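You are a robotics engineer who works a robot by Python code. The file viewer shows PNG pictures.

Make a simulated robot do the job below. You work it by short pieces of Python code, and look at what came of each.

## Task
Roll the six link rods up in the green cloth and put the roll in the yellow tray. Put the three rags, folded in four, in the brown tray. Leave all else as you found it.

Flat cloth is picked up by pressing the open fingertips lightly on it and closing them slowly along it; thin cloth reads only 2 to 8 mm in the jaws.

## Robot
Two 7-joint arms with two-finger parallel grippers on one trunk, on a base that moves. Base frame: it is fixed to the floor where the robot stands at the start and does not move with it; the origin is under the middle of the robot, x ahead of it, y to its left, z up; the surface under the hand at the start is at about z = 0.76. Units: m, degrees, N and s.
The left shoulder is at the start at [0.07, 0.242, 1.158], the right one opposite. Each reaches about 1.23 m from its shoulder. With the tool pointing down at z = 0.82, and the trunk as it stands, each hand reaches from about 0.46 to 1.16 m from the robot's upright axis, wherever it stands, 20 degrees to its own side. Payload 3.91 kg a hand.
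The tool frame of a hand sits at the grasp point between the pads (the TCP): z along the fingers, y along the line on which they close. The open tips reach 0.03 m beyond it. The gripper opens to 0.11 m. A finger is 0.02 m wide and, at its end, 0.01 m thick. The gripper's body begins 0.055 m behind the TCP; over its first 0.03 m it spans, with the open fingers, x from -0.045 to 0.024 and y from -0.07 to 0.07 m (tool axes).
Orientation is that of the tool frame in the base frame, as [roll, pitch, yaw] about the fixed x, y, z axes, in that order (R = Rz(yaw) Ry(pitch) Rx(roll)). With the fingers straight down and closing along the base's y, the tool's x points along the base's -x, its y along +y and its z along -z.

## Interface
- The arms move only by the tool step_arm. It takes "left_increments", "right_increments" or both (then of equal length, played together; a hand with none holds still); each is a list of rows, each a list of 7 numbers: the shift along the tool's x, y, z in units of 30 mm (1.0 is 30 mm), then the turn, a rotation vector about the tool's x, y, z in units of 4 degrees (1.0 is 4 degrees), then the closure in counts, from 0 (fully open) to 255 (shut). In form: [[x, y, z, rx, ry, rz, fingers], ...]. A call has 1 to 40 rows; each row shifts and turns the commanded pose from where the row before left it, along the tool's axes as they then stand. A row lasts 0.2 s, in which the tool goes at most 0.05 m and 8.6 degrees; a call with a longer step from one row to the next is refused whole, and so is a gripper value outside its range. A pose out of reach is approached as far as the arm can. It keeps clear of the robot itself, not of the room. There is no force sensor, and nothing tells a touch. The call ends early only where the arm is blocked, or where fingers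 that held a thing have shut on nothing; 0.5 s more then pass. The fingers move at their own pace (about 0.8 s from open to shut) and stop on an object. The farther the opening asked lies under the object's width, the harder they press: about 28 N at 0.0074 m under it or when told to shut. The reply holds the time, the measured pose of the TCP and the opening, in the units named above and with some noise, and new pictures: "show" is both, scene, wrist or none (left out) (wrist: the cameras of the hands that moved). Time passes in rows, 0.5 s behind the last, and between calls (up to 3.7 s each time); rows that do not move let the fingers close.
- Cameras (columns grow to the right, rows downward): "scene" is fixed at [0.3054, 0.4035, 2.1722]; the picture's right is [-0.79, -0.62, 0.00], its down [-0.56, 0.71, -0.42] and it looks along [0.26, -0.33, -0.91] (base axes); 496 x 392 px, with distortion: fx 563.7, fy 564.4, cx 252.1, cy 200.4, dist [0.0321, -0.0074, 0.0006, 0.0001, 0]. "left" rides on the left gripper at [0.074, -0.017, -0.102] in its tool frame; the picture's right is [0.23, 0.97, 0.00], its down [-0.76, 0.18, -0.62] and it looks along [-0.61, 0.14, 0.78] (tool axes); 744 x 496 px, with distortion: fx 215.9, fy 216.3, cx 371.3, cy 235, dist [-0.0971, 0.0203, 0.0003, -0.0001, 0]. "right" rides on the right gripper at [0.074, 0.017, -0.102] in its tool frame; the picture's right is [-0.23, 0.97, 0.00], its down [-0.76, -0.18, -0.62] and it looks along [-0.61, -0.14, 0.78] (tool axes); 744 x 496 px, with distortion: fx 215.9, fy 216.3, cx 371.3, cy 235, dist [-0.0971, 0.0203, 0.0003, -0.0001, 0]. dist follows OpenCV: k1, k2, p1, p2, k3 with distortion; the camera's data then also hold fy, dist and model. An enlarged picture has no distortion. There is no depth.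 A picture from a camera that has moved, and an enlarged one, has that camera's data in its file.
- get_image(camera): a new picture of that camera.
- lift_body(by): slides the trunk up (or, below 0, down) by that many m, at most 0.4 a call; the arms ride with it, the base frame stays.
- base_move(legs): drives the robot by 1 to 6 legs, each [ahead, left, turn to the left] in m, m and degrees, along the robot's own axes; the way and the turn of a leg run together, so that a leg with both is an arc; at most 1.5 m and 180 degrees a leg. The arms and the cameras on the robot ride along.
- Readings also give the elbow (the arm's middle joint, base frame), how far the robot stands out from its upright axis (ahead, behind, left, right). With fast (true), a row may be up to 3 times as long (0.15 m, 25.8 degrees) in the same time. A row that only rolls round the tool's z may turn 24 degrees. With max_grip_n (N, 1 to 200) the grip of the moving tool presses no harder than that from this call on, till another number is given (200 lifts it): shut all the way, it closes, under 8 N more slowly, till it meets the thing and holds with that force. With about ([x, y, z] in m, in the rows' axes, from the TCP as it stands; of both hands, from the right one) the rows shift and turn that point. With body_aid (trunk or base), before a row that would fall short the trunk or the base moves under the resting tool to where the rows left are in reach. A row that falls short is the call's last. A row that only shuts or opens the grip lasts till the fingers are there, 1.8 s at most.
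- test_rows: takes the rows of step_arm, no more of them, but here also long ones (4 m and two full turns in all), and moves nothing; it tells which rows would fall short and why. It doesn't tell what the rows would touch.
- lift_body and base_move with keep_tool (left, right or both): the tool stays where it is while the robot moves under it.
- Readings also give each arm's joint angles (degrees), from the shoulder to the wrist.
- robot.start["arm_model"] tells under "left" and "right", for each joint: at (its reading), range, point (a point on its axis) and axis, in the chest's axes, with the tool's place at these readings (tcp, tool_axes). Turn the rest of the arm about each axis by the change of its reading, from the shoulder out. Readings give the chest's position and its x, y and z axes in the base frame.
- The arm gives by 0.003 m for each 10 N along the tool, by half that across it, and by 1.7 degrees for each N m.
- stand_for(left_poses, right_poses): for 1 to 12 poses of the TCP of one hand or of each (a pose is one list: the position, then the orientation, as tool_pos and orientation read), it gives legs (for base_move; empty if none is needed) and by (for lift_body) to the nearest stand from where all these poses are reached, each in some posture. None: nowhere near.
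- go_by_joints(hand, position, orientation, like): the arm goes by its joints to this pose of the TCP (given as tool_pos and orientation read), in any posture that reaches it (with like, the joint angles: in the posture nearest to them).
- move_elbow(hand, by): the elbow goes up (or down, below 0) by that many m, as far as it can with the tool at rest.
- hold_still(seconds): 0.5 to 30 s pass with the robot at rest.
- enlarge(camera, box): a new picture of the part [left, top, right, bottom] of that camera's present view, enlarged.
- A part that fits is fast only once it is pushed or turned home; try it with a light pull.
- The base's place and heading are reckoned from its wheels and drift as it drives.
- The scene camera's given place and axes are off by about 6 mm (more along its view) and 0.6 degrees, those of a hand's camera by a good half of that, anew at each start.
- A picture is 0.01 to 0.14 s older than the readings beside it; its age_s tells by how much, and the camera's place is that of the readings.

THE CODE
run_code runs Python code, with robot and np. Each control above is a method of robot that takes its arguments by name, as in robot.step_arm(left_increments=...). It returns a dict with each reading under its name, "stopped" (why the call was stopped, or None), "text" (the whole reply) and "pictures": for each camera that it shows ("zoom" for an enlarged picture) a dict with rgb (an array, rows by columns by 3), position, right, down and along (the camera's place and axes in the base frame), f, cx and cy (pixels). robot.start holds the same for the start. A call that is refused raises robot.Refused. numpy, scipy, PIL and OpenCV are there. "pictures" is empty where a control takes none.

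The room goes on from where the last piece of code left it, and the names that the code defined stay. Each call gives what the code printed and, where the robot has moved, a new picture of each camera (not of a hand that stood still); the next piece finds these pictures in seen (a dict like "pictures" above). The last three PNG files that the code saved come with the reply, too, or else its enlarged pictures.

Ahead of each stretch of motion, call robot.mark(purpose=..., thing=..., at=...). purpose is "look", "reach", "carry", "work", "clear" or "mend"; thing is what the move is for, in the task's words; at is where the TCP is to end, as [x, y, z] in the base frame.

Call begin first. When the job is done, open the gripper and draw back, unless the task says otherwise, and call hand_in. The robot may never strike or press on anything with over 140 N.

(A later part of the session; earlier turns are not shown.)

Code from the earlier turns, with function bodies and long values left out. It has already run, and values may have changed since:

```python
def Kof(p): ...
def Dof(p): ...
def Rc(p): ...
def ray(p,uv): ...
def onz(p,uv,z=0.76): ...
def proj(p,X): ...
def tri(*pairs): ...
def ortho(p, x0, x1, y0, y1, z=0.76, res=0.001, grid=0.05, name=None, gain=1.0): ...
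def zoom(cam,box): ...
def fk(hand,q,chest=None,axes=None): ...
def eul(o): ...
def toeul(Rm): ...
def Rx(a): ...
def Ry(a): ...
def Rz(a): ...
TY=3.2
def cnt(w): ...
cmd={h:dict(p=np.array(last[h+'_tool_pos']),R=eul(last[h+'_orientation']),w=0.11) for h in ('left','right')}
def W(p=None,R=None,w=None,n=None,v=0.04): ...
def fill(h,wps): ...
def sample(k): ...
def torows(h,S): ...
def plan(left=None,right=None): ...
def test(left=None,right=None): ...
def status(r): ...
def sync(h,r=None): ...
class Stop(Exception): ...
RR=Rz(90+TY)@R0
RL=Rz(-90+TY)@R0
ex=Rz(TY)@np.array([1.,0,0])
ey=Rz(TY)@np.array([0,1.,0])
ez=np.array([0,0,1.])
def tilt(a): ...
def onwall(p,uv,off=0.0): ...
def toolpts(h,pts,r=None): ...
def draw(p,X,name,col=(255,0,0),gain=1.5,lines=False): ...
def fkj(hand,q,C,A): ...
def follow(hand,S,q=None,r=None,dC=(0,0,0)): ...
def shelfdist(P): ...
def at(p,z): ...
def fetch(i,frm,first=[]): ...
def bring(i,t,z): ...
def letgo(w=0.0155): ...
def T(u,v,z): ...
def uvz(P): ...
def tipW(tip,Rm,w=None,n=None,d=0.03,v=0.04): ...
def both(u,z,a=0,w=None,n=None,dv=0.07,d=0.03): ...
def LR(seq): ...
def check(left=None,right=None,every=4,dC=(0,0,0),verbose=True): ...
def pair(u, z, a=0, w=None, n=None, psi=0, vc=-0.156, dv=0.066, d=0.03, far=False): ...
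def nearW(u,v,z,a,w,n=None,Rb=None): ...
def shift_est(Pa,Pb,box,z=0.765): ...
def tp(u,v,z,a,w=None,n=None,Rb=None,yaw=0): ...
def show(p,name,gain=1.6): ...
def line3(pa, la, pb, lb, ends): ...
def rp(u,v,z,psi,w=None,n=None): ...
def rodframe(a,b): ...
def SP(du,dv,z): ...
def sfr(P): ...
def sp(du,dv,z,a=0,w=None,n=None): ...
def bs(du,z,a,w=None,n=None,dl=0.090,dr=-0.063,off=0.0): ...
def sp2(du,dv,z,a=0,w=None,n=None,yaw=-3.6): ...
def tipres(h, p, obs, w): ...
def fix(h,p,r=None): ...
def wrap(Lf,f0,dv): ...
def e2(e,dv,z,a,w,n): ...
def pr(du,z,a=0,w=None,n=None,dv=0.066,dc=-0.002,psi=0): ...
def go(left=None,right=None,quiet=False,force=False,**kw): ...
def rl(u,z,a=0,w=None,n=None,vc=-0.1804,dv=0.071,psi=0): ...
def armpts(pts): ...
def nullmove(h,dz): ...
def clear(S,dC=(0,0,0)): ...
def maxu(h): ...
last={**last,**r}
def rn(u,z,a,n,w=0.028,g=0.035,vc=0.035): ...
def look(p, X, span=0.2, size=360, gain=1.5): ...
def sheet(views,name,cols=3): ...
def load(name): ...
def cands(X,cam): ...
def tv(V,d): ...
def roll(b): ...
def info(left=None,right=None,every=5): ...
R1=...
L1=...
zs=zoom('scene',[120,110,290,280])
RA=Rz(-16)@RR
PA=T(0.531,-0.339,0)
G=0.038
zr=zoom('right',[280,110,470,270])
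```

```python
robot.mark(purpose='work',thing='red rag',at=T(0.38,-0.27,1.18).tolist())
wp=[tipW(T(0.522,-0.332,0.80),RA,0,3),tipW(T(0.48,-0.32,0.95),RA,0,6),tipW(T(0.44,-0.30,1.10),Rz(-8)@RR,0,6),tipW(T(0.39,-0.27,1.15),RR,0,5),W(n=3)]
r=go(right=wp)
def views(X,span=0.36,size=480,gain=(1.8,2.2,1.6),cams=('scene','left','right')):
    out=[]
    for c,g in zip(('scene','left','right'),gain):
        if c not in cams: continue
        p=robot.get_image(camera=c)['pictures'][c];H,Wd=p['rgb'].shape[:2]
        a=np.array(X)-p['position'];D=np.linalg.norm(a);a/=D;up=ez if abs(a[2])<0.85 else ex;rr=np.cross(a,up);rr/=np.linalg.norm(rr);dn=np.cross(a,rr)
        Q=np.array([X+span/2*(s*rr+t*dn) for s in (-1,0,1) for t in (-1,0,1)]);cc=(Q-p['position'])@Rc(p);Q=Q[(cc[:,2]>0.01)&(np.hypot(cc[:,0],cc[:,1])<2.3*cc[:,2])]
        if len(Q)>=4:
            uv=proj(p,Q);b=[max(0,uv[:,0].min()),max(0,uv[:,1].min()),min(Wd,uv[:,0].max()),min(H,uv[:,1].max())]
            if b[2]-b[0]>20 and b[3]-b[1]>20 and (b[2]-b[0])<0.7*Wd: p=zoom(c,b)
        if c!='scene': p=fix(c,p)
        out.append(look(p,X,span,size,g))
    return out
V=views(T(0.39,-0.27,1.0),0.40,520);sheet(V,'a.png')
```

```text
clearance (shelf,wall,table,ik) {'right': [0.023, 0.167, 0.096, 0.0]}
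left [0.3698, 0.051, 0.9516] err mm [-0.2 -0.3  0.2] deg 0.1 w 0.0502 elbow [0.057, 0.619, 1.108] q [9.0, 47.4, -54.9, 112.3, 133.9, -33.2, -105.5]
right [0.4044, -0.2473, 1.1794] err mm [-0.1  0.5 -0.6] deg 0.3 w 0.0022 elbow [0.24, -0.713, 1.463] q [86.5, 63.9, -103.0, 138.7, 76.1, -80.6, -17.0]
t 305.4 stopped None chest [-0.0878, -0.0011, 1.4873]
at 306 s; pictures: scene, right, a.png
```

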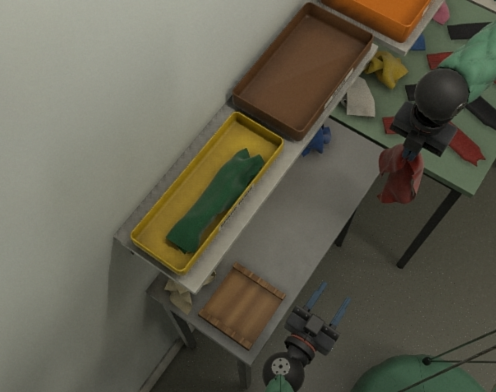

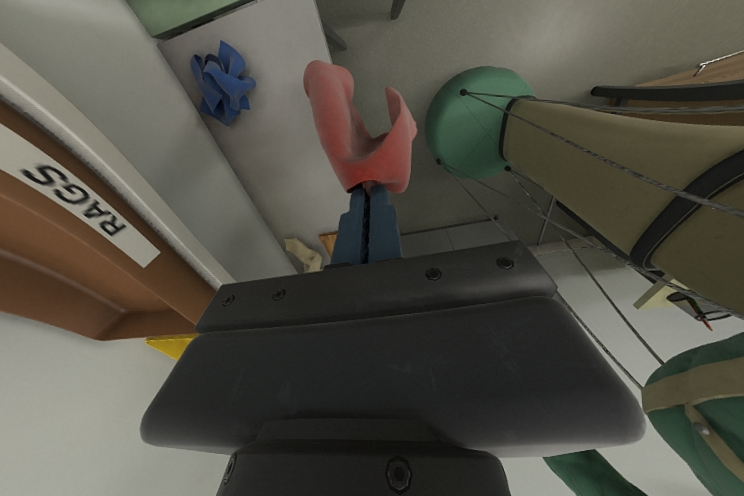

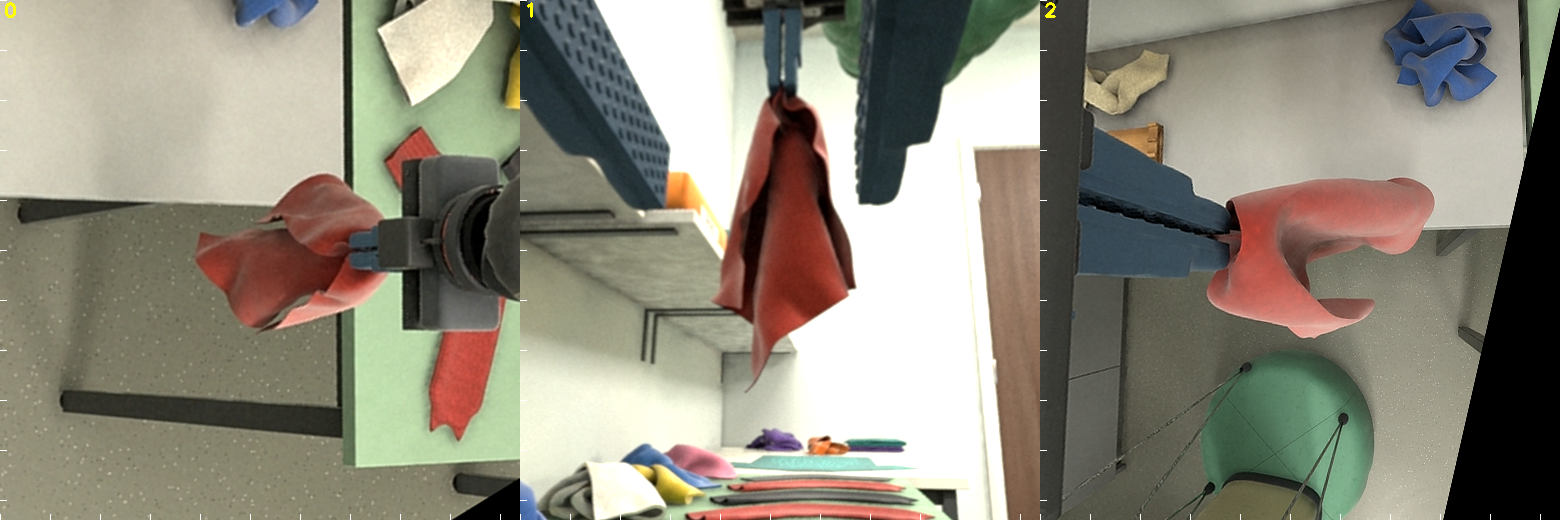

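```python
V=views(T(0.39,-0.27,1.0),0.40,520); sheet(V,'v.png')
```

```text
at 309 s; pictures: v.png
```

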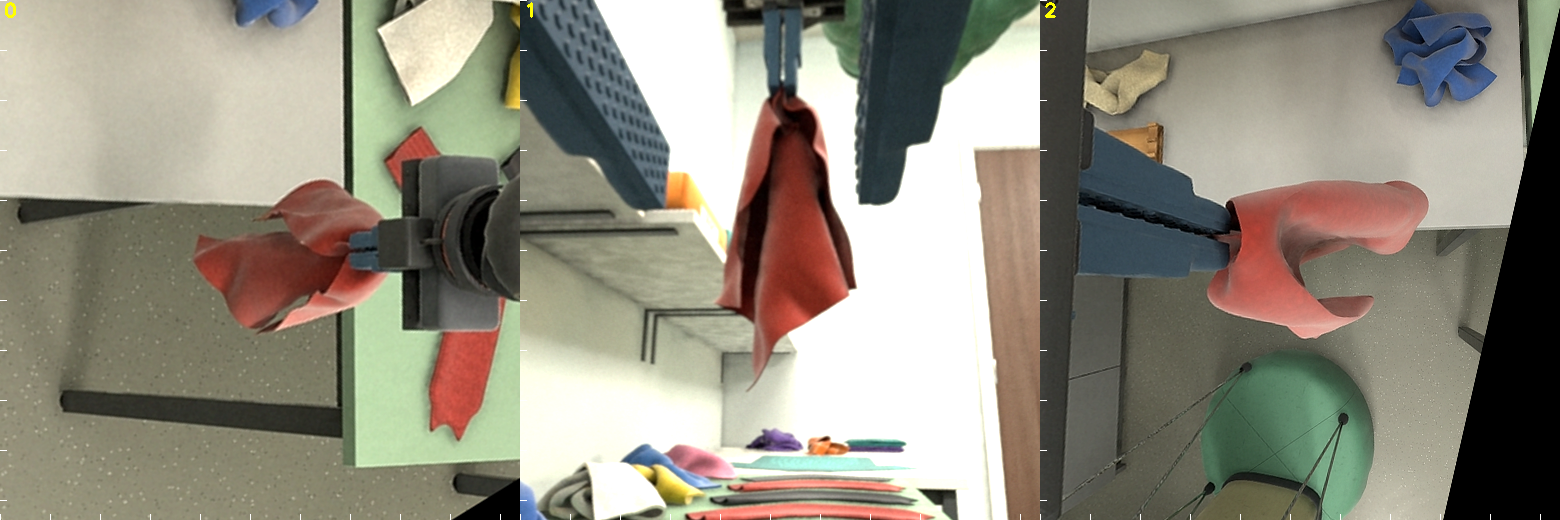

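```python
for nm,d in dict(wall={0:(254,220),1:(197,305)},robot={0:(255,332),1:(335,288)},bottom={0:(198,236),1:(230,389)},robot2={0:(255,332),1:(335,288),2:(275,335)}).items():
    X,e=tv(V,d);print(nm,uvz(X).round(3),e,[proj(V[i],X[None]).round(0) for i in range(3)])
print({k:v for k,v in last.items() if k not in('pictures','text')})
V2=views(T(0.39,-0.26,0.97),0.25,520,gain=(1.8,1.8,1.6)); sheet(V2,'v.png')
```

```text
wall [ 0.432 -0.281  0.968] [8.5, 8.5] [array([[252., 209.]]), array([[208., 305.]]), array([[282., 213.]])]
robot [ 0.334 -0.277  0.979] [0.8, 0.8] [array([[255., 333.]]), array([[334., 288.]]), array([[276., 331.]])]
bottom [ 0.412 -0.266  0.903] [1.1, 1.1] [array([[198., 237.]]), array([[228., 389.]]), array([[280., 244.]])]
robot2 [ 0.333 -0.277  0.979] [1.9, 0.5, 2.3] [array([[255., 334.]]), array([[335., 287.]]), array([[275., 332.]])]
{'stopped': None, 'time': 305.4, 'left_tool_pos': [0.3698, 0.051, 0.9516], 'left_orientation': [178.1, 85.0, 91.0], 'left_width': 0.0502, 'left_joint angles': [9.0, 47.4, -54.9, 112.3, 133.9, -33.2, -105.5], 'left_elbow': [0.057, 0.619, 1.108], 'right_tool_pos': [0.4044, -0.2473, 1.1794], 'right_orientation': [-179.8, -0.1, -87.0], 'right_width': 0.0022, 'right_joint angles': [86.5, 63.9, -103.0, 138.7, 76.1, -80.6, -17.0], 'right_elbow': [0.24, -0.713, 1.463], 'trunk travel left (down, up)': [-0.934, 0.006], 'robot x, y, heading': [-0.0928, 0.0003, -0.2], 'stands out': [0.56, 0.27, 0.72, 0.8], 'chest position': [-0.0878, -0.0011, 1.4873], 'chest axes': [[1.0, -0.003, -0.0062], [0.003, 1.0, 0.0006], [0.0062, -0.0007, 1.0]], 'arm_model': {'left': {'at': [26.83, 63.02, -15.25, 120.46, 74.86, -113.42, 37.15], 'range': [[-66.0, 170.0], [-23.0, 147.0], [-147.0, 147.0], [2.0, 144.0], [-164.0, 164.0], [-115.0, 115.0], [-172.0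, 172.0]], 'point': [[0.061, 0.1536, 0.0015], [0.061, 0.2402, 0.0017], [0.0948, 0.3849, -0.0635], [0.2093, 0.7181, -0.2068], [0.3501, 0.6557, -0.1506], [0.5967, 0.4672, -0.0132], [0.5974, 0.4674, -0.0681]], 'axis': [[0.0, -1.0, -0.002], [0.8888, -0.0009, 0.4582], [-0.2079, -0.8919, 0.4016], [0.1602, -0.436, -0.8855], [-0.7264, 0.5554, -0.4049], [-0.6033, -0.7974, -0.0115], [-0.0134, -0.0043, 0.9999]], 'slides': [False, False, False, False, False, False, False], 'tcp': [0.5992, 0.468, -0.2031], 'tool_axes': [[-0.9999, -0.0007, -0.0134], [-0.0007, 1.0, 0.0043], [0.0134, 0.0043, -0.9999]]}, 'right': {'at': [76.71, 42.59, -79.39, 133.14, 83.5, -97.67, 89.09], 'range': [[-66.0, 170.0], [-23.0, 147.0], [-147.0, 147.0], [2.0, 144.0], [-164.0, 164.0], [-115.0, 115.0], [-172.0, 172.0]], 'point': [[0.061, -0.1581, 0.0009], [0.061, -0.2448, 0.0007], [0.1775, -0.3545, -0.026], [0.4748, -0.5837, -0.0873], [0.5137, -0.4254, -0.0691], [0.5178, -0.0892, -0.0226], [0.5186, -0.089, -0.0776]], 'axis': [[0.0, -1.0, -0.002], [-0.2224, 0.0019, -0.975], [0.7178, -0.6764, -0.165], [0.0972, -0.1374, 0.9857], [0.0121, 0.9905, 0.1369], [0.9998, -0.0142, 0.0143], [0.0143, 0.0033, -0.9999]], 'slides': [False, False, False, False, False, False, False], 'tcp': [0.5205, -0.0886, -0.2126], 'tool_axes': [[-0.9999, -0.0017, -0.0143], [-0.0017, 1.0, 0.0032], [0.0143, 0.0033, -0.9999]]}}, "right joints allow a turn about the tool's z of": [190.0, -150.0], "left joints allow a turn about the tool's z of": [80.0, -300.0], 'stopped in row 4 (right hand)': 'the held thing left the tool; the commanded pose is now the measured one', 'stopped in leg 1': "the robot was blocked (the scanner: something stands in the base's way); the commanded pose is now the measured one"}
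at 309 s; pictures: v.png
```

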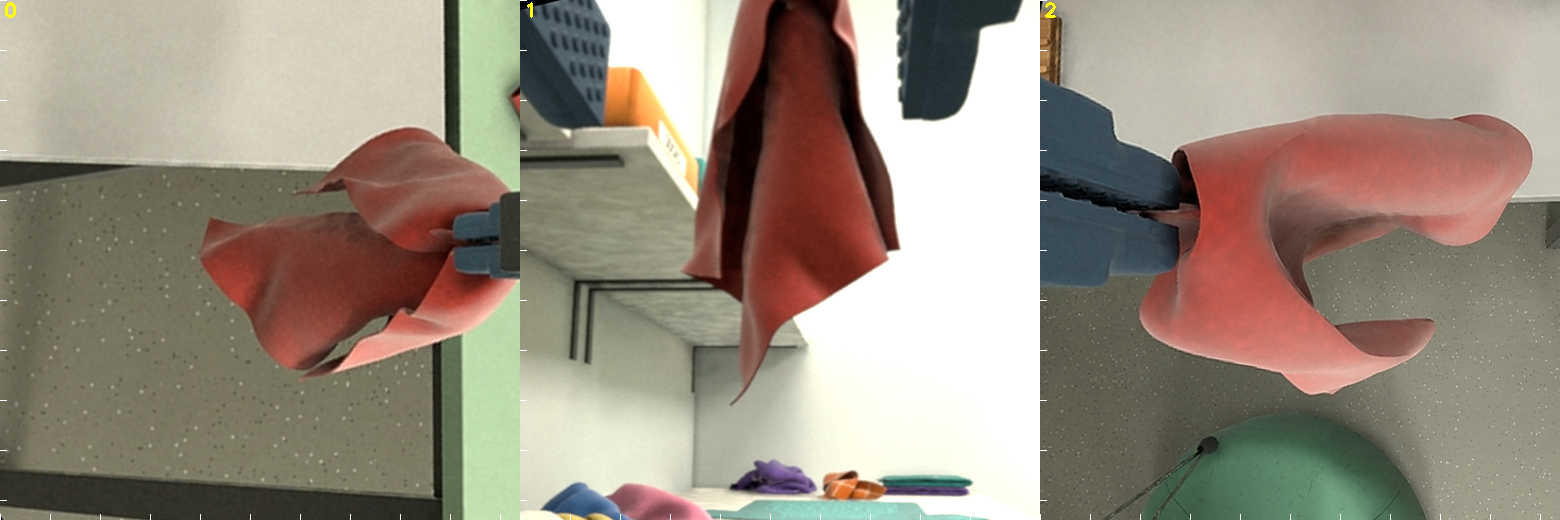

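```python
for nm,d in dict(wall={0:(295,195),1:(162,271)},wall2={0:(295,195),1:(200,280)},robot={0:(299,379),1:(379,249)},robot3={0:(299,379),1:(379,249),2:(292,393)},bottom={0:(209,219),1:(211,405)},bottom2={0:(200,255),1:(211,405)}).items():
    X,e=tv(V2,d);print(nm,uvz(X).round(3),e,[proj(V2[i],X[None]).round(0) for i in range(3)])
V3=views(T(0.345,-0.275,1.0),0.14,520,gain=(1.8,2.4,1.6)); V4=views(T(0.43,-0.275,1.0),0.14,520,gain=(1.8,2.4,1.6)); sheet(V3+V4,'v.png')
```

```text
wall [ 0.431 -0.278  0.969] [9.7, 9.7] [array([[291., 175.]]), array([[181., 271.]]), array([[296., 173.]])]
wall2 [ 0.422 -0.282  0.965] [0.1, 0.1] [array([[295., 195.]]), array([[200., 280.]]), array([[307., 193.]])]
robot [ 0.333 -0.277  0.978] [0.3, 0.3] [array([[299., 380.]]), array([[378., 249.]]), array([[291., 384.]])]
robot3 [ 0.331 -0.277  0.978] [1.7, 1.0, 2.7] [array([[300., 383.]]), array([[381., 249.]]), array([[292., 387.]])]
bottom [ 0.414 -0.268  0.902] [0.2, 0.2] [array([[209., 219.]]), array([[211., 405.]]), array([[303., 225.]])]
bottom2 [ 0.404 -0.261  0.901] [8.9, 8.9] [array([[198., 237.]]), array([[230., 405.]]), array([[292., 242.]])]
at 309 s; pictures: v.png
```

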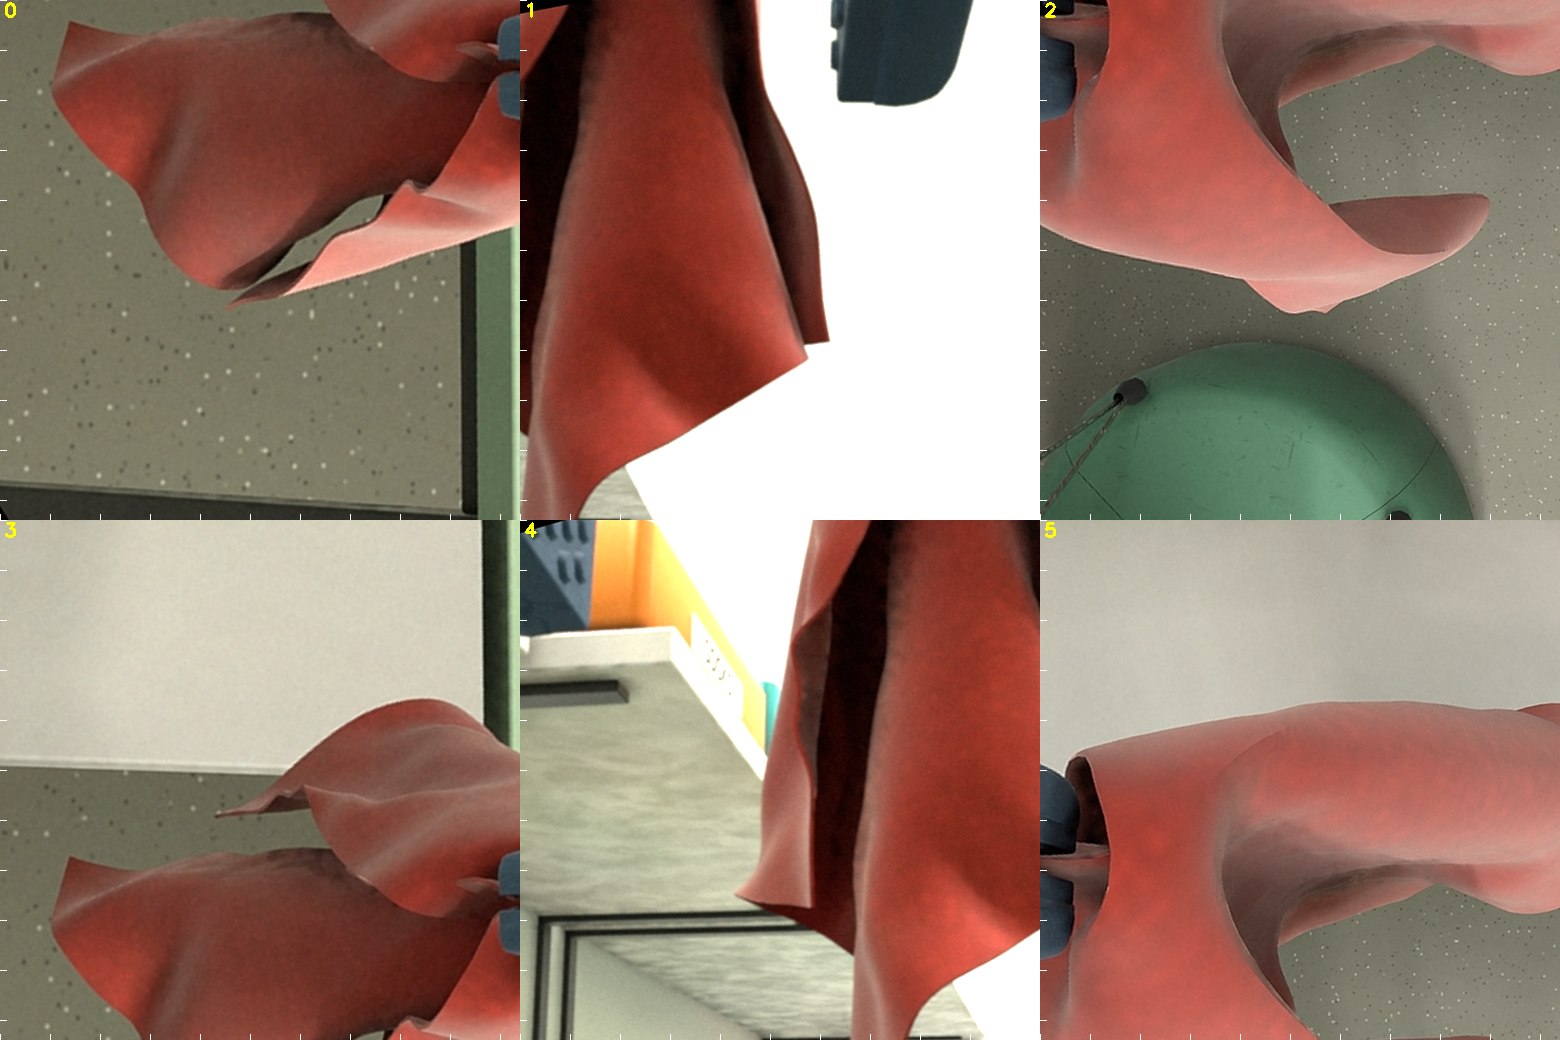

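```python
C2=T(0.422,-0.282,0.965)
Rg=Rz(-20)@roll(-85)@RL
print(np.round([[a@ex,a@ey,a[2]] for a in Rg.T],2))
zt=Rg[:,2]; yw=Rg[:,1]*np.sign(Rg[:,1]@ex)
w=0.03
pre=C2+ez*0.010+yw*(w/2-0.004)-zt*0.035
seq=[tipW(pre,Rg,w,n=8)]
info(left=seq);test(left=seq)
robot.mark(purpose='reach',thing='red rag, second corner',at=(pre-0.03*zt).tolist())
go(left=seq,max_grip_n=25)
V=views(C2+ez*0.01,0.12,520,gain=(1.8,2.2,1.6)); sheet(V,'v.png')
```

```text
[[ 0.03  0.08 -1.  ]
 [ 0.94 -0.34 -0.  ]
 [-0.34 -0.94 -0.09]]
left rows 8 clear [0.093, 0.211, 0.117, 0.0]
   0 [ 0.383 -0.001  0.955] el [0.12 0.59 1.1 ] wr [0.39 0.19 0.97] q [  13.   44.  -58.  110.  132.  -34. -102.] e 0.000
   5 [ 0.434 -0.161  0.973] el [0.25 0.46 1.07] wr [0.48 0.02 0.99] q [ 29.  29. -68.  98. 127. -40. -93.] e 0.000
   7 [ 0.454 -0.225  0.981] el [0.29 0.39 1.07] wr [ 0.52 -0.05  1.  ] q [ 33.  22. -70.  92. 126. -45. -92.] e 0.000
8 rows: every row is in reach
clearance (shelf,wall,table,ik) {'left': [0.093, 0.211, 0.117, 0.0]}
left [0.4666, -0.1989, 0.9807] err mm [0.3 0.3 0. ] deg 0.3 w 0.0291 elbow [0.266, 0.416, 1.066] q [33.2, 22.5, -69.8, 93.1, 125.7, -43.4, -91.1]
right [0.4037, -0.247, 1.1801] err mm [-0.8  0.8  0.1] deg 0.4 w 0.0022 elbow [0.242, -0.713, 1.464] q [86.6, 63.7, -102.9, 139.0, 76.1, -80.8, -16.5]
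t 311.7 stopped None chest [-0.0858, -0.0033, 1.4873]
at 312 s; pictures: scene, left, v.png
```

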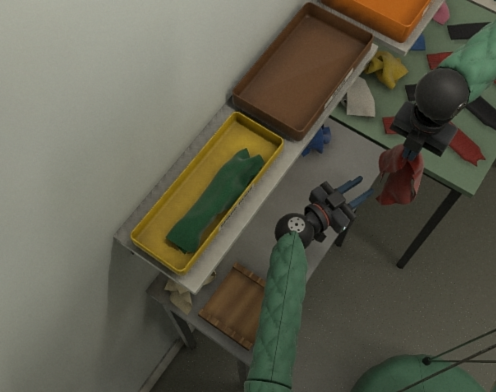

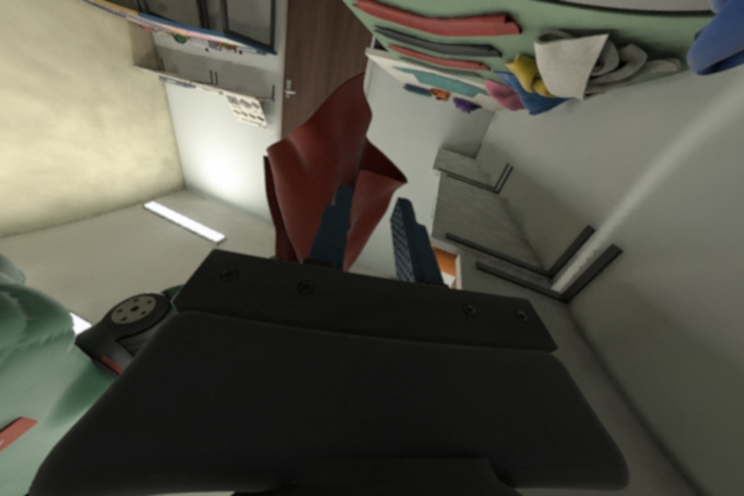

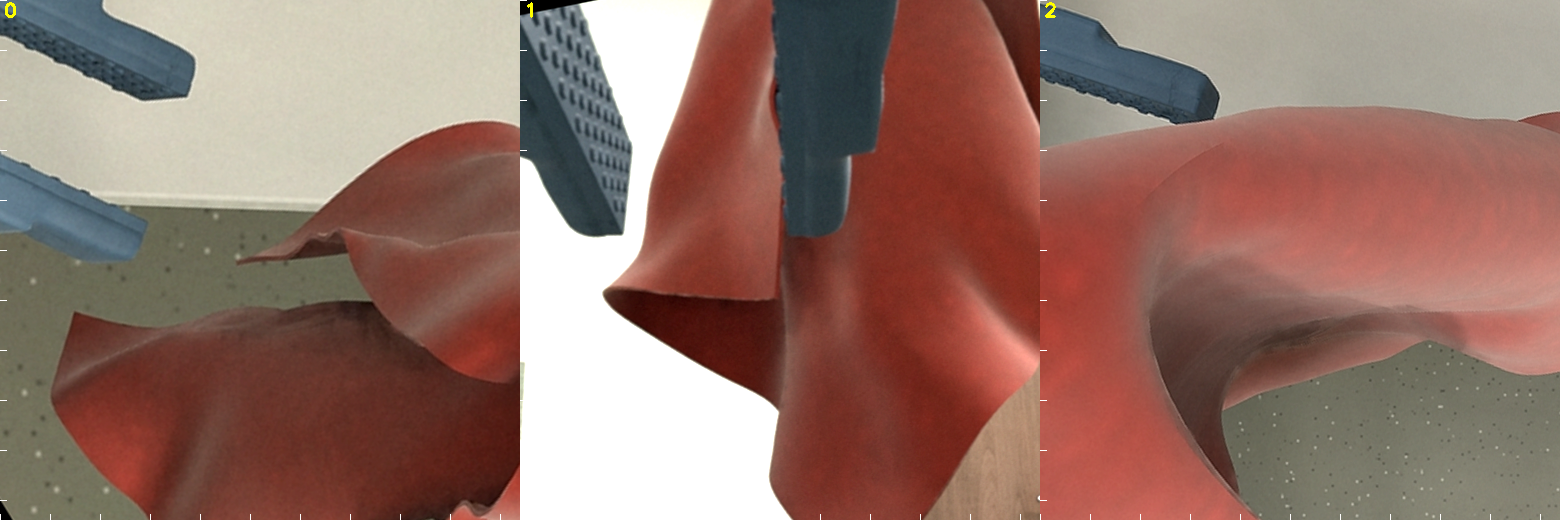

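```python
def intool(h,X,r=None):
    r=r or last;return (np.array(X)-np.array(r[h+'_tool_pos']))@eul(r[h+'_orientation'])
X,e=tv(V,{0:(236,263),1:(256,299)});print(uvz(X).round(4),e,intool('left',X).round(4))
Xe,e=tri((V[1],(256,299)),(V4[1],(290,387)));print(uvz(Xe).round(4),e,intool('left',Xe).round(4))
tp=toolpts('left',[[x,y,0.03] for x in(-.01,.01) for y in (-0.01455,0.01455)])
print(proj(V[0],tp).round(0),proj(V[1],tp).round(0))
```

```text
[ 0.4225 -0.2813  0.9652] [0.7, 0.7] [ 0.0098 -0.0113  0.0653]
[ 0.423 -0.282  0.966] [0.0004, 0.0004] [ 0.009  -0.0106  0.0658]
[[159. 213.]
 [198.  95.]
 [112. 216.]
 [150.  99.]] [[270. 138.]
 [122. 140.]
 [270. 230.]
 [113. 232.]]
at 312 s; pictures: none, as the robot has not moved
```

```python
p0=cmd['left']['p'].copy()
p1=p0+Rg@np.array([0.0005,-0.001,0.038]); p2=p1+Rg@np.array([0,0.005,0.016]); p3=p2+Rg@np.array([0,-0.010,0])
robot.mark(purpose='reach',thing='red rag, second corner',at=p3.tolist())
go(left=[W(p1,Rg,0.03,n=4),W(p2,Rg,0.03,n=2),W(p3,Rg,0.0,n=4),W(p3,Rg,0.0,n=2)],max_grip_n=25)
V=views(C2+ez*0.02,0.16,520,gain=(1.8,2.2,1.6)); sheet(V,'v.png')
```

```text
clearance (shelf,wall,table,ik) {'left': [0.097, 0.216, 0.13, 0.0]}
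left [0.446, -0.2491, 0.9747] err mm [ 0.9 -0.2 -0.8] deg 0.4 w 0.0019 elbow [0.27, 0.38, 1.055] q [33.0, 18.5, -71.8, 91.8, 123.2, -40.4, -89.5]
right [0.4042, -0.2479, 1.1795] err mm [-0.3 -0.1 -0.5] deg 0.3 w 0.0022 elbow [0.242, -0.712, 1.464] q [86.6, 63.7, -102.9, 139.0, 76.1, -80.8, -16.5]
t 314.6 stopped None chest [-0.0855, -0.0044, 1.4875]
at 315 s; pictures: scene, left, v.png
```

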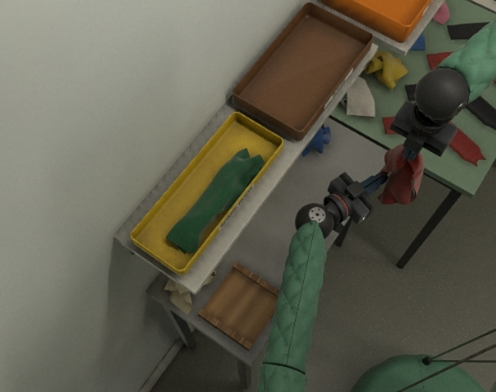

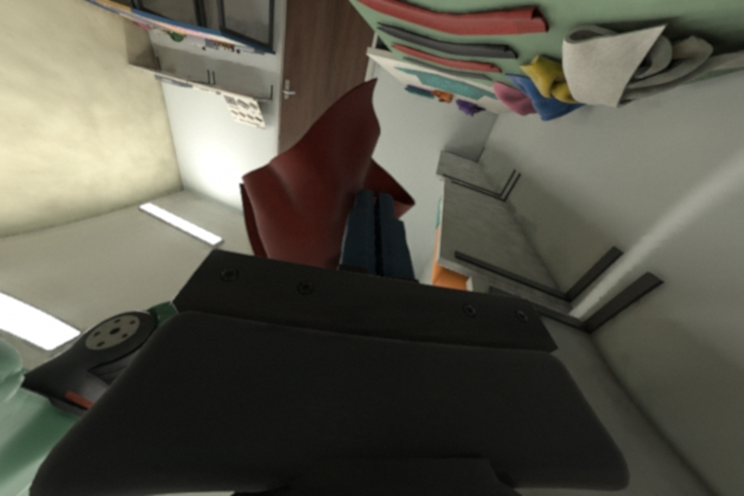

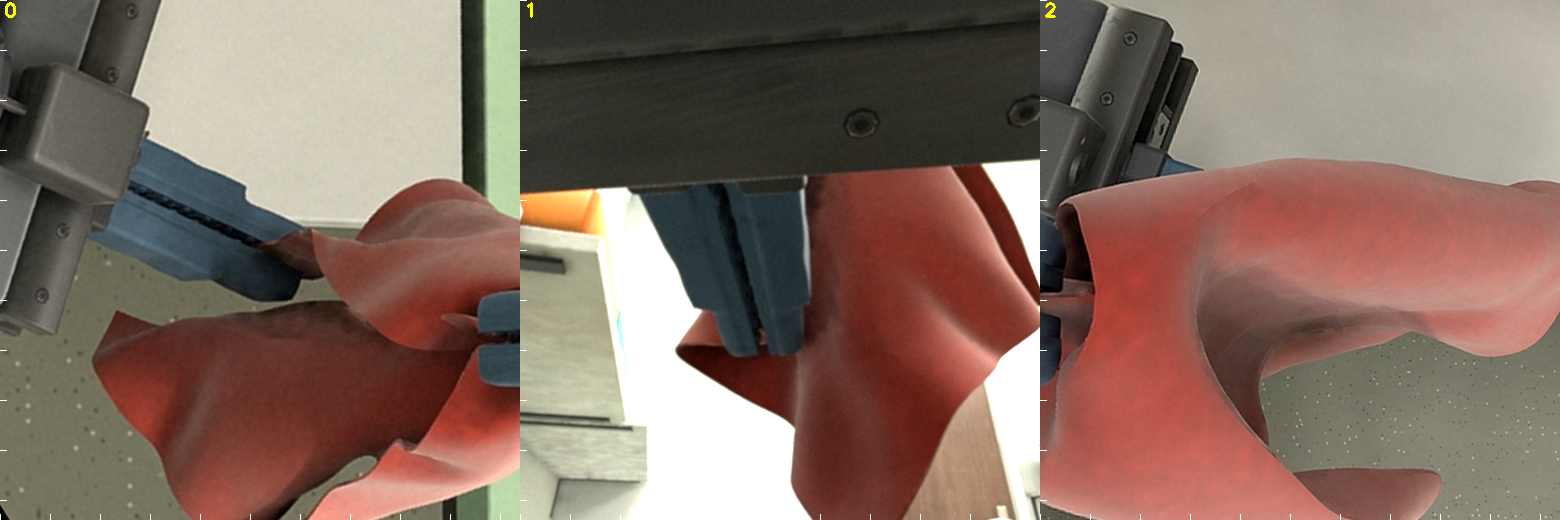

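```python
def Rl(ro,spin,yaw=0): return Rz(yaw)@roll(-ro)@RL@Rz(spin)
def tips(h): return toolpts(h,[[0,0,0.03]])[0]
print(uvz(tips('left')),uvz(tips('right')),np.linalg.norm(tips('left')-tips('right')))
print(np.round([[a@ex,a@ey,a[2]] for a in Rl(60,60).T],2))
Rn=Rz(-35)@RR
L=[tipW(T(0.52,-0.23,0.985),Rl(78,25,-12),0,n=6),tipW(T(0.60,-0.16,0.99),Rl(70,50,-5),0,n=6)]
Rr=[tipW(T(0.40,-0.23,1.11),Rz(-15)@RR,0,n=6),tipW(T(0.425,-0.16,0.995),Rn,0,n=6)]
L2=L+[tipW(T(0.62,-0.30,0.84),Rl(45,60),0,n=6),tipW(T(0.62,-0.14,0.77),Rl(45,60),0,n=6)]
R2=Rr+[tipW(T(0.44,-0.30,0.84),Rn,0,n=6),tipW(T(0.44,-0.14,0.77),Rn,0,n=6)]
info(left=L2,right=R2,every=3);test(left=L2,right=R2)
S=plan(L,Rr);print([round(float(np.linalg.norm((a[0]+0.03*a[1][:,2])-(b[0]+0.03*b[1][:,2]))),3) for a,b in zip(S['left'],S['right'])])
```

```text
[ 0.4213 -0.3017  0.9721] [ 0.3898 -0.2701  1.1495] 0.18293575385146366
[[ 0.87  0.25 -0.43]
 [ 0.5  -0.43  0.75]
 [-0.   -0.87 -0.5 ]]
left rows 24 clear [0.003, 0.055, 0.019, 0.0]
   0 [ 0.448 -0.261  0.979] el [0.3  0.37 1.06] wr [ 0.51 -0.08  1.  ] q [ 34.  19. -71.  91. 123. -42. -93.] e 0.000
   3 [ 0.497 -0.225  0.987] el [0.31 0.39 1.08] wr [ 0.54 -0.04  1.02] q [  35.   22.  -68.   91.  119.  -41. -100.] e 0.000
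   6 [ 0.541 -0.188  0.993] el [0.31 0.41 1.09] wr [ 0.58 -0.01  1.04] q [  36.   25.  -66.   91.  116.  -41. -108.] e 0.000
   9 [ 0.583 -0.144  0.999] el [0.32 0.44 1.11] wr [0.61 0.03 1.06] q [  38.   28.  -64.   91.  112.  -42. -116.] e 0.000
   12 [ 0.608 -0.143  0.992] el [0.34 0.44 1.13] wr [0.62 0.03 1.07] q [  41.   28.  -67.   90.  105.  -40. -117.] e 0.000
   15 [ 0.618 -0.241  0.911] el [0.39 0.34 1.13] wr [ 0.62 -0.09  1.02] q [  47.   17.  -78.   79.   89.  -37. -107.] e 0.000
   18 [ 0.62  -0.274  0.846] el [0.4  0.28 1.13] wr [ 0.62 -0.14  0.98] q [  48.   11.  -83.   70.   81.  -36. -103.] e 0.000
   21 [ 0.621 -0.207  0.808] el [0.38 0.33 1.12] wr [ 0.62 -0.07  0.94] q [  45.   16.  -82.   71.   85.  -35. -110.] e 0.000
   23 [ 0.62  -0.119  0.791] el [0.35 0.39 1.12] wr [0.62 0.02 0.93] q [  43.   23.  -81.   74.   89.  -36. -117.] e 0.000
right rows 24 clear [0.064, 0.252, 0.095, 0.0]
   0 [ 0.391 -0.265  1.178] el [ 0.22 -0.73  1.46] wr [ 0.39 -0.27  1.37] q [  86.   62. -103.  138.   76.  -81.  -14.] e 0.000
   3 [ 0.395 -0.246  1.159] el [ 0.24 -0.71  1.45] wr [ 0.4  -0.25  1.35] q [  84.   59. -103.  137.   74.  -80.   -4.] e 0.000
   6 [ 0.403 -0.219  1.128] el [ 0.27 -0.69  1.42] wr [ 0.4  -0.22  1.32] q [  81.   55. -104.  134.   71.  -79.    7.] e 0.000
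   9 [ 0.416 -0.174  1.07 ] el [ 0.31 -0.65  1.38] wr [ 0.42 -0.17  1.26] q [  76.   48. -104.  129.   66.  -77.   20.] e 0.000
   12 [ 0.429 -0.171  1.   ] el [ 0.31 -0.63  1.35] wr [ 0.43 -0.17  1.19] q [  71.   46. -106.  123.   62.  -74.   25.] e 0.000
   15 [ 0.438 -0.264  0.915] el [ 0.26 -0.67  1.33] wr [ 0.44 -0.26  1.1 ] q [  67.   52. -109.  116.   58.  -65.   16.] e 0.000
   18 [ 0.44  -0.295  0.854] el [ 0.25 -0.67  1.31] wr [ 0.44 -0.3   1.04] q [  64.   52. -111.  111.   56.  -60.   13.] e 0.000
   21 [ 0.441 -0.227  0.815] el [ 0.29 -0.62  1.27] wr [ 0.44 -0.23  1.01] q [  61.   45. -111.  107.   53.  -60.   18.] e 0.000
   23 [ 0.44 -0.14  0.8 ] el [ 0.33 -0.56  1.24] wr [ 0.44 -0.14  0.99] q [  59.   36. -110.  104.   52.  -63.   24.] e 0.000
24 rows: every row is in reach
[0.181, 0.179, 0.177, 0.175, 0.173, 0.173, 0.173, 0.171, 0.17, 0.169, 0.171, 0.175]
at 315 s; pictures: scene
```

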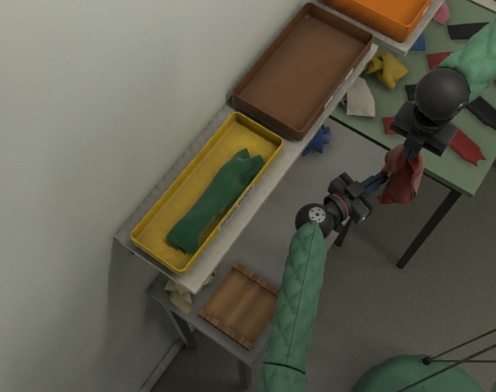

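```python
L=[tipW(T(0.52,-0.23,0.98),Rl(83,25,-12),0,n=6),tipW(T(0.603,-0.15,0.985),Rl(82,50,-3),0,n=6)]
Rr=[tipW(T(0.40,-0.23,1.11),Rz(-15)@RR,0,n=6),tipW(T(0.425,-0.15,0.99),Rn,0,n=6)]
L2=L+[tipW(T(0.62,-0.30,0.84),Rl(58,65),0,n=6),tipW(T(0.62,-0.14,0.77),Rl(50,65),0,n=6)]
R2=Rr+[tipW(T(0.44,-0.30,0.84),Rn,0,n=6),tipW(T(0.44,-0.14,0.77),Rn,0,n=6)]
info(left=L2,every=3)
R3=R2+[tipW(T(0.41,-0.19,0.80),tilt(-45)@RR,0,n=6),tipW(T(0.452,-0.19,0.76),tilt(-85)@RR,0,n=6),tipW(T(0.36,-0.19,0.84),tilt(-60)@RR,0,n=6),tipW(T(0.53,-0.19,0.78),tilt(20)@RR,0,n=6)]
info(right=R3,every=3);test(right=R3)
```

```text
left rows 24 clear [0.04, 0.054, 0.008, 0.0]
   0 [ 0.448 -0.262  0.977] el [0.29 0.36 1.06] wr [ 0.51 -0.08  1.  ] q [ 33.  19. -70.  91. 123. -42. -94.] e 0.000
   3 [ 0.496 -0.226  0.981] el [0.29 0.38 1.06] wr [ 0.54 -0.04  1.  ] q [  32.   21.  -66.   90.  122.  -43. -104.] e 0.000
   6 [ 0.541 -0.186  0.985] el [0.28 0.4  1.06] wr [ 0.58 -0.    1.01] q [  32.   23.  -61.   89.  121.  -44. -116.] e 0.000
   9 [ 0.585 -0.135  0.988] el [0.27 0.42 1.07] wr [0.61 0.05 1.01] q [  30.   25.  -56.   88.  120.  -45. -127.] e 0.000
   12 [ 0.61  -0.132  0.981] el [0.28 0.42 1.07] wr [0.62 0.05 1.02] q [  32.   25.  -56.   87.  115.  -43. -133.] e 0.000
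   15 [ 0.619 -0.235  0.904] el [0.33 0.33 1.08] wr [ 0.62 -0.06  0.98] q [  38.   16.  -66.   76.  102.  -38. -131.] e 0.000
   18 [ 0.62  -0.27   0.841] el [0.35 0.29 1.09] wr [ 0.62 -0.11  0.95] q [  41.   11.  -73.   68.   93.  -35. -127.] e 0.000
   21 [ 0.621 -0.204  0.805] el [0.34 0.33 1.09] wr [ 0.62 -0.05  0.92] q [  40.   15.  -74.   69.   92.  -36. -129.] e 0.000
   23 [ 0.62  -0.117  0.789] el [0.33 0.39 1.09] wr [0.62 0.03 0.91] q [  38.   22.  -74.   73.   93.  -37. -131.] e 0.000
right rows 53 clear [-0.006, 0.125, 0.076, 0.0]
   0 [ 0.391 -0.266  1.178] el [ 0.21 -0.73  1.46] wr [ 0.39 -0.27  1.37] q [  86.   62. -103.  138.   77.  -81.  -14.] e 0.000
   3 [ 0.395 -0.247  1.159] el [ 0.24 -0.71  1.45] wr [ 0.4  -0.25  1.35] q [  84.   59. -103.  137.   74.  -80.   -5.] e 0.000
   6 [ 0.403 -0.218  1.127] el [ 0.27 -0.69  1.42] wr [ 0.4  -0.22  1.32] q [  81.   55. -104.  134.   71.  -79.    7.] e 0.000
   9 [ 0.416 -0.167  1.066] el [ 0.32 -0.64  1.38] wr [ 0.42 -0.17  1.26] q [  76.   47. -105.  129.   66.  -78.   21.] e 0.000
   12 [ 0.429 -0.161  0.996] el [ 0.32 -0.63  1.34] wr [ 0.43 -0.16  1.19] q [  71.   45. -106.  123.   61.  -74.   26.] e 0.000
   15 [ 0.438 -0.261  0.913] el [ 0.26 -0.67  1.33] wr [ 0.44 -0.26  1.1 ] q [  67.   52. -109.  116.   58.  -65.   16.] e 0.000
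   18 [ 0.44  -0.288  0.854] el [ 0.26 -0.67  1.31] wr [ 0.44 -0.29  1.04] q [  64.   52. -111.  111.   56.  -60.   13.] e 0.000
   21 [ 0.442 -0.182  0.811] el [ 0.31 -0.59  1.26] wr [ 0.44 -0.18  1.  ] q [  60.   40. -110.  106.   53.  -62.   21.] e 0.000
   24 [ 0.435 -0.143  0.801] el [ 0.33 -0.56  1.24] wr [ 0.41 -0.14  0.99] q [  59.   37. -112.  107.   43.  -64.   25.] e 0.000
   27 [ 0.407 -0.17   0.813] el [ 0.3  -0.59  1.24] wr [ 0.32 -0.16  0.98] q [  58.   40. -118.  114.   14.  -69.   28.] e 0.000
   30 [ 0.389 -0.19   0.821] el [ 0.28 -0.6   1.24] wr [ 0.25 -0.19  0.96] q [  57.   42. -125.  117.  -13.  -73.   27.] e 0.000
   33 [ 0.405 -0.19   0.792] el [ 0.27 -0.58  1.19] wr [ 0.23 -0.19  0.87] q [  51.   38. -126.  108.  -35.  -82.   35.] e 0.000
   36 [ 0.422 -0.19   0.763] el [ 0.26 -0.53  1.14] wr [ 0.23 -0.19  0.78] q [  45.   33. -126.   95.  -52.  -92.   43.] e 0.000
   39 [ 0.378 -0.19   0.809] el [ 0.26 -0.58  1.18] wr [ 0.2  -0.19  0.87] q [  48.   39. -127.  109.  -44.  -89.   36.] e 0.000
   42 [ 0.334 -0.19   0.855] el [ 0.25 -0.61  1.21] wr [ 0.17 -0.19  0.95] q [  51.   43. -127.  121.  -33.  -87.   30.] e 0.000
   45 [ 0.352 -0.19   0.854] el [ 0.27 -0.62  1.26] wr [ 0.24 -0.19  1.01] q [  58.   45. -124.  124.   -4.  -73.   22.] e 0.000
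   48 [ 0.406 -0.19   0.845] el [ 0.33 -0.6   1.31] wr [ 0.37 -0.19  1.03] q [  68.   42. -123.  116.   35.  -59.    6.] e 0.000
   51 [ 0.5   -0.19   0.821] el [ 0.39 -0.54  1.33] wr [ 0.54 -0.19  1.01] q [  73.   33. -123.   96.   80.  -56.  -26.] e 0.000
   52 [ 0.54  -0.19   0.808] el [ 0.4  -0.51  1.31] wr [ 0.61 -0.19  0.99] q [  71.   30. -120.   85.   93.  -62.  -39.] e 0.000
53 rows: right hand would fall short: row 10, 11, 12, 13, 14, 15, 16, 17, 18, 19, 20, 21, 22, 23, 24, 25, 26, 27 (row 10: the arm would meet the other arm; short by 0.016 m and 0.0 degrees; another posture of the arm reaches the last pose; with body_aid the robot looks for a place from which the rows are in reach)
at 315 s; pictures: scene
```

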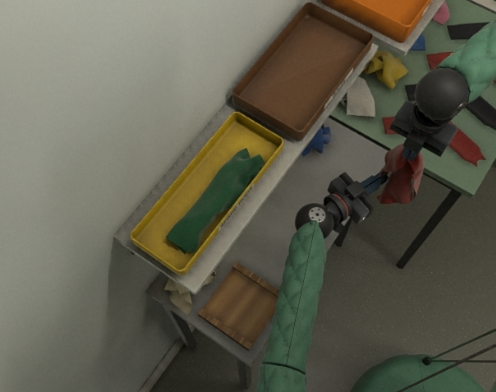

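```python
S=plan(L,Rr);print([round(float(np.linalg.norm((a[0]+0.03*a[1][:,2])-(b[0]+0.03*b[1][:,2]))),3) for a,b in zip(S['left'],S['right'])])
test(left=L,right=Rr)
robot.mark(purpose='work',thing='red rag, spread between the hands',at=L[-1]['p'].tolist())
go(left=L,right=Rr)
V=views(T(0.515,-0.15,0.90),0.32,520,gain=(1.8,2.2,1.6)); sheet(V,'v.png')
```

```text
[0.182, 0.181, 0.18, 0.178, 0.177, 0.177, 0.177, 0.175, 0.173, 0.172, 0.174, 0.178]
12 rows: every row is in reach
clearance (shelf,wall,table,ik) {'left': [0.04, 0.071, 0.13, 0.0], 'right': [0.068, 0.268, 0.315, 0.0]}
left [0.6109, -0.0856, 0.9887] err mm [ 0.6  0.8 -0.5] deg 0.3 w 0.0019 elbow [0.241, 0.449, 1.064] q [29.6, 25.7, -54.0, 89.2, 118.2, -43.3, -133.9]
right [0.4331, -0.1256, 1.0195] err mm [ 0.4  0.4 -0.5] deg 0.2 w 0.0024 elbow [0.356, -0.601, 1.353] q [72.0, 45.0, -105.1, 126.0, 62.2, -75.9, 27.9]
t 318.1 stopped None chest [-0.0836, -0.001, 1.4876]
at 318 s; pictures: scene, right, left, v.png
```

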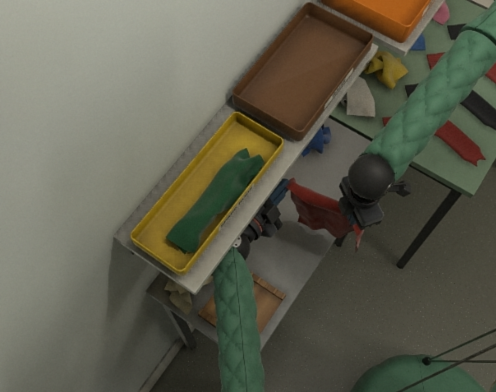

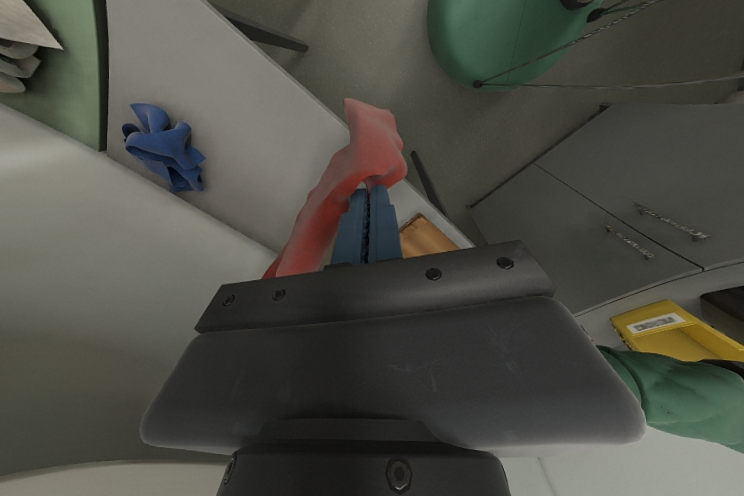

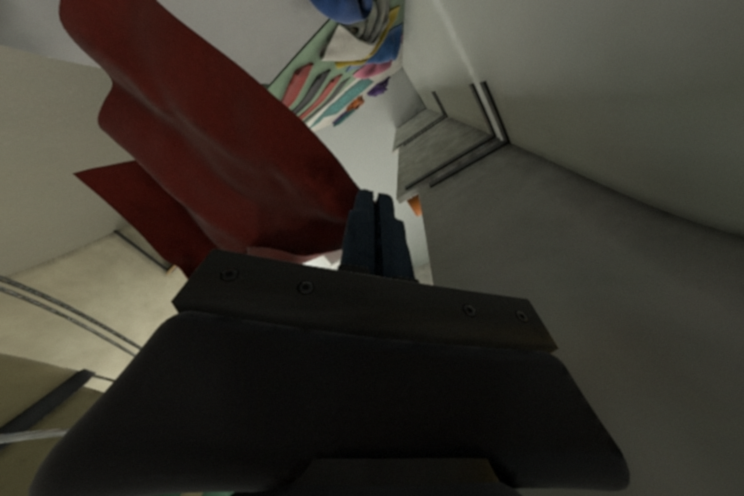

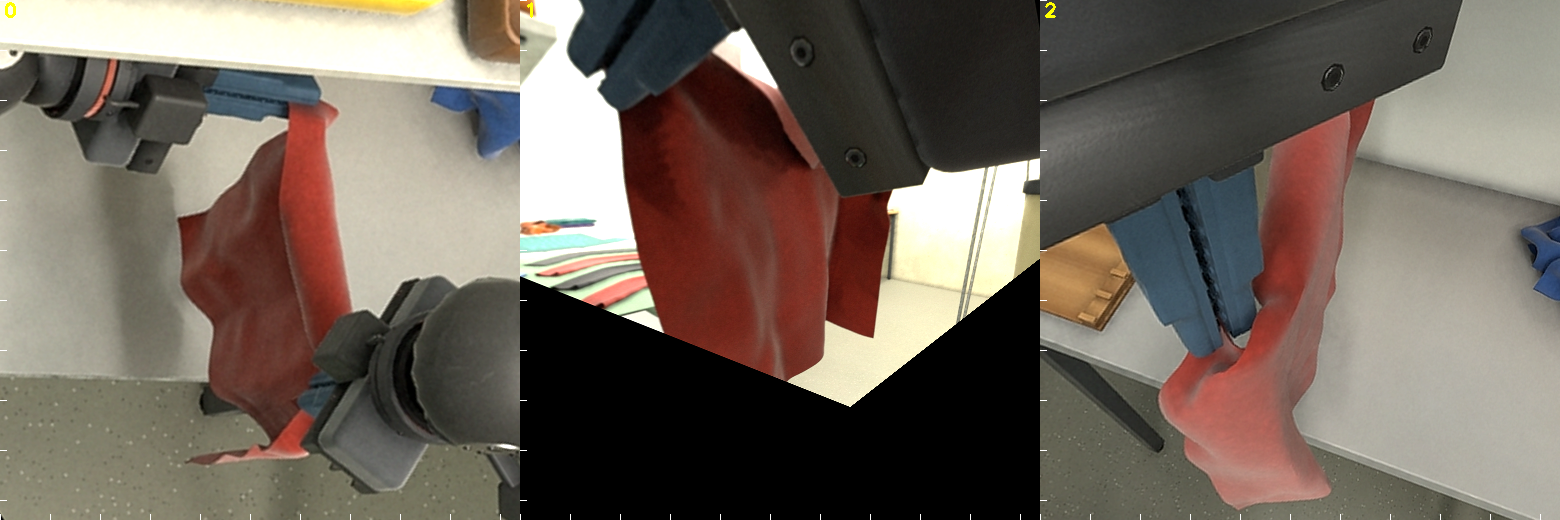

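```python
X,e=tv(V,{0:(187,463),1:(353,337)});print('C4',uvz(X).round(3),e,proj(V[2],X[None]))
X,e=tv(V,{0:(187,463),2:(200,508)});print('C4',uvz(X).round(3),e)
for z in (0.79,0.80,0.81,0.82): print(z,uvz(onz(V[0],(178,217),z)[0] if onz(V[0],(178,217),z).ndim>1 else onz(V[0],(178,217),z)).round(3))
A=views(tips('right')-ez*0.015,0.10,520,gain=(1.8,2.6,1.6));B=views(tips('left')-ez*0.01,0.10,520,gain=(1.8,3,1.6));sheet(A+B,'v.png')
```

```text
C4 [ 0.395 -0.142  0.808] [3.8, 3.8] [[187.2722 482.8686]]
C4 [ 0.391 -0.15   0.775] [4.6, 4.6]
0.79 [ 0.557 -0.138  0.79 ]
0.8 [ 0.555 -0.134  0.8  ]
0.81 [ 0.553 -0.13   0.81 ]
0.82 [ 0.552 -0.126  0.82 ]
at 321 s; pictures: v.png
```

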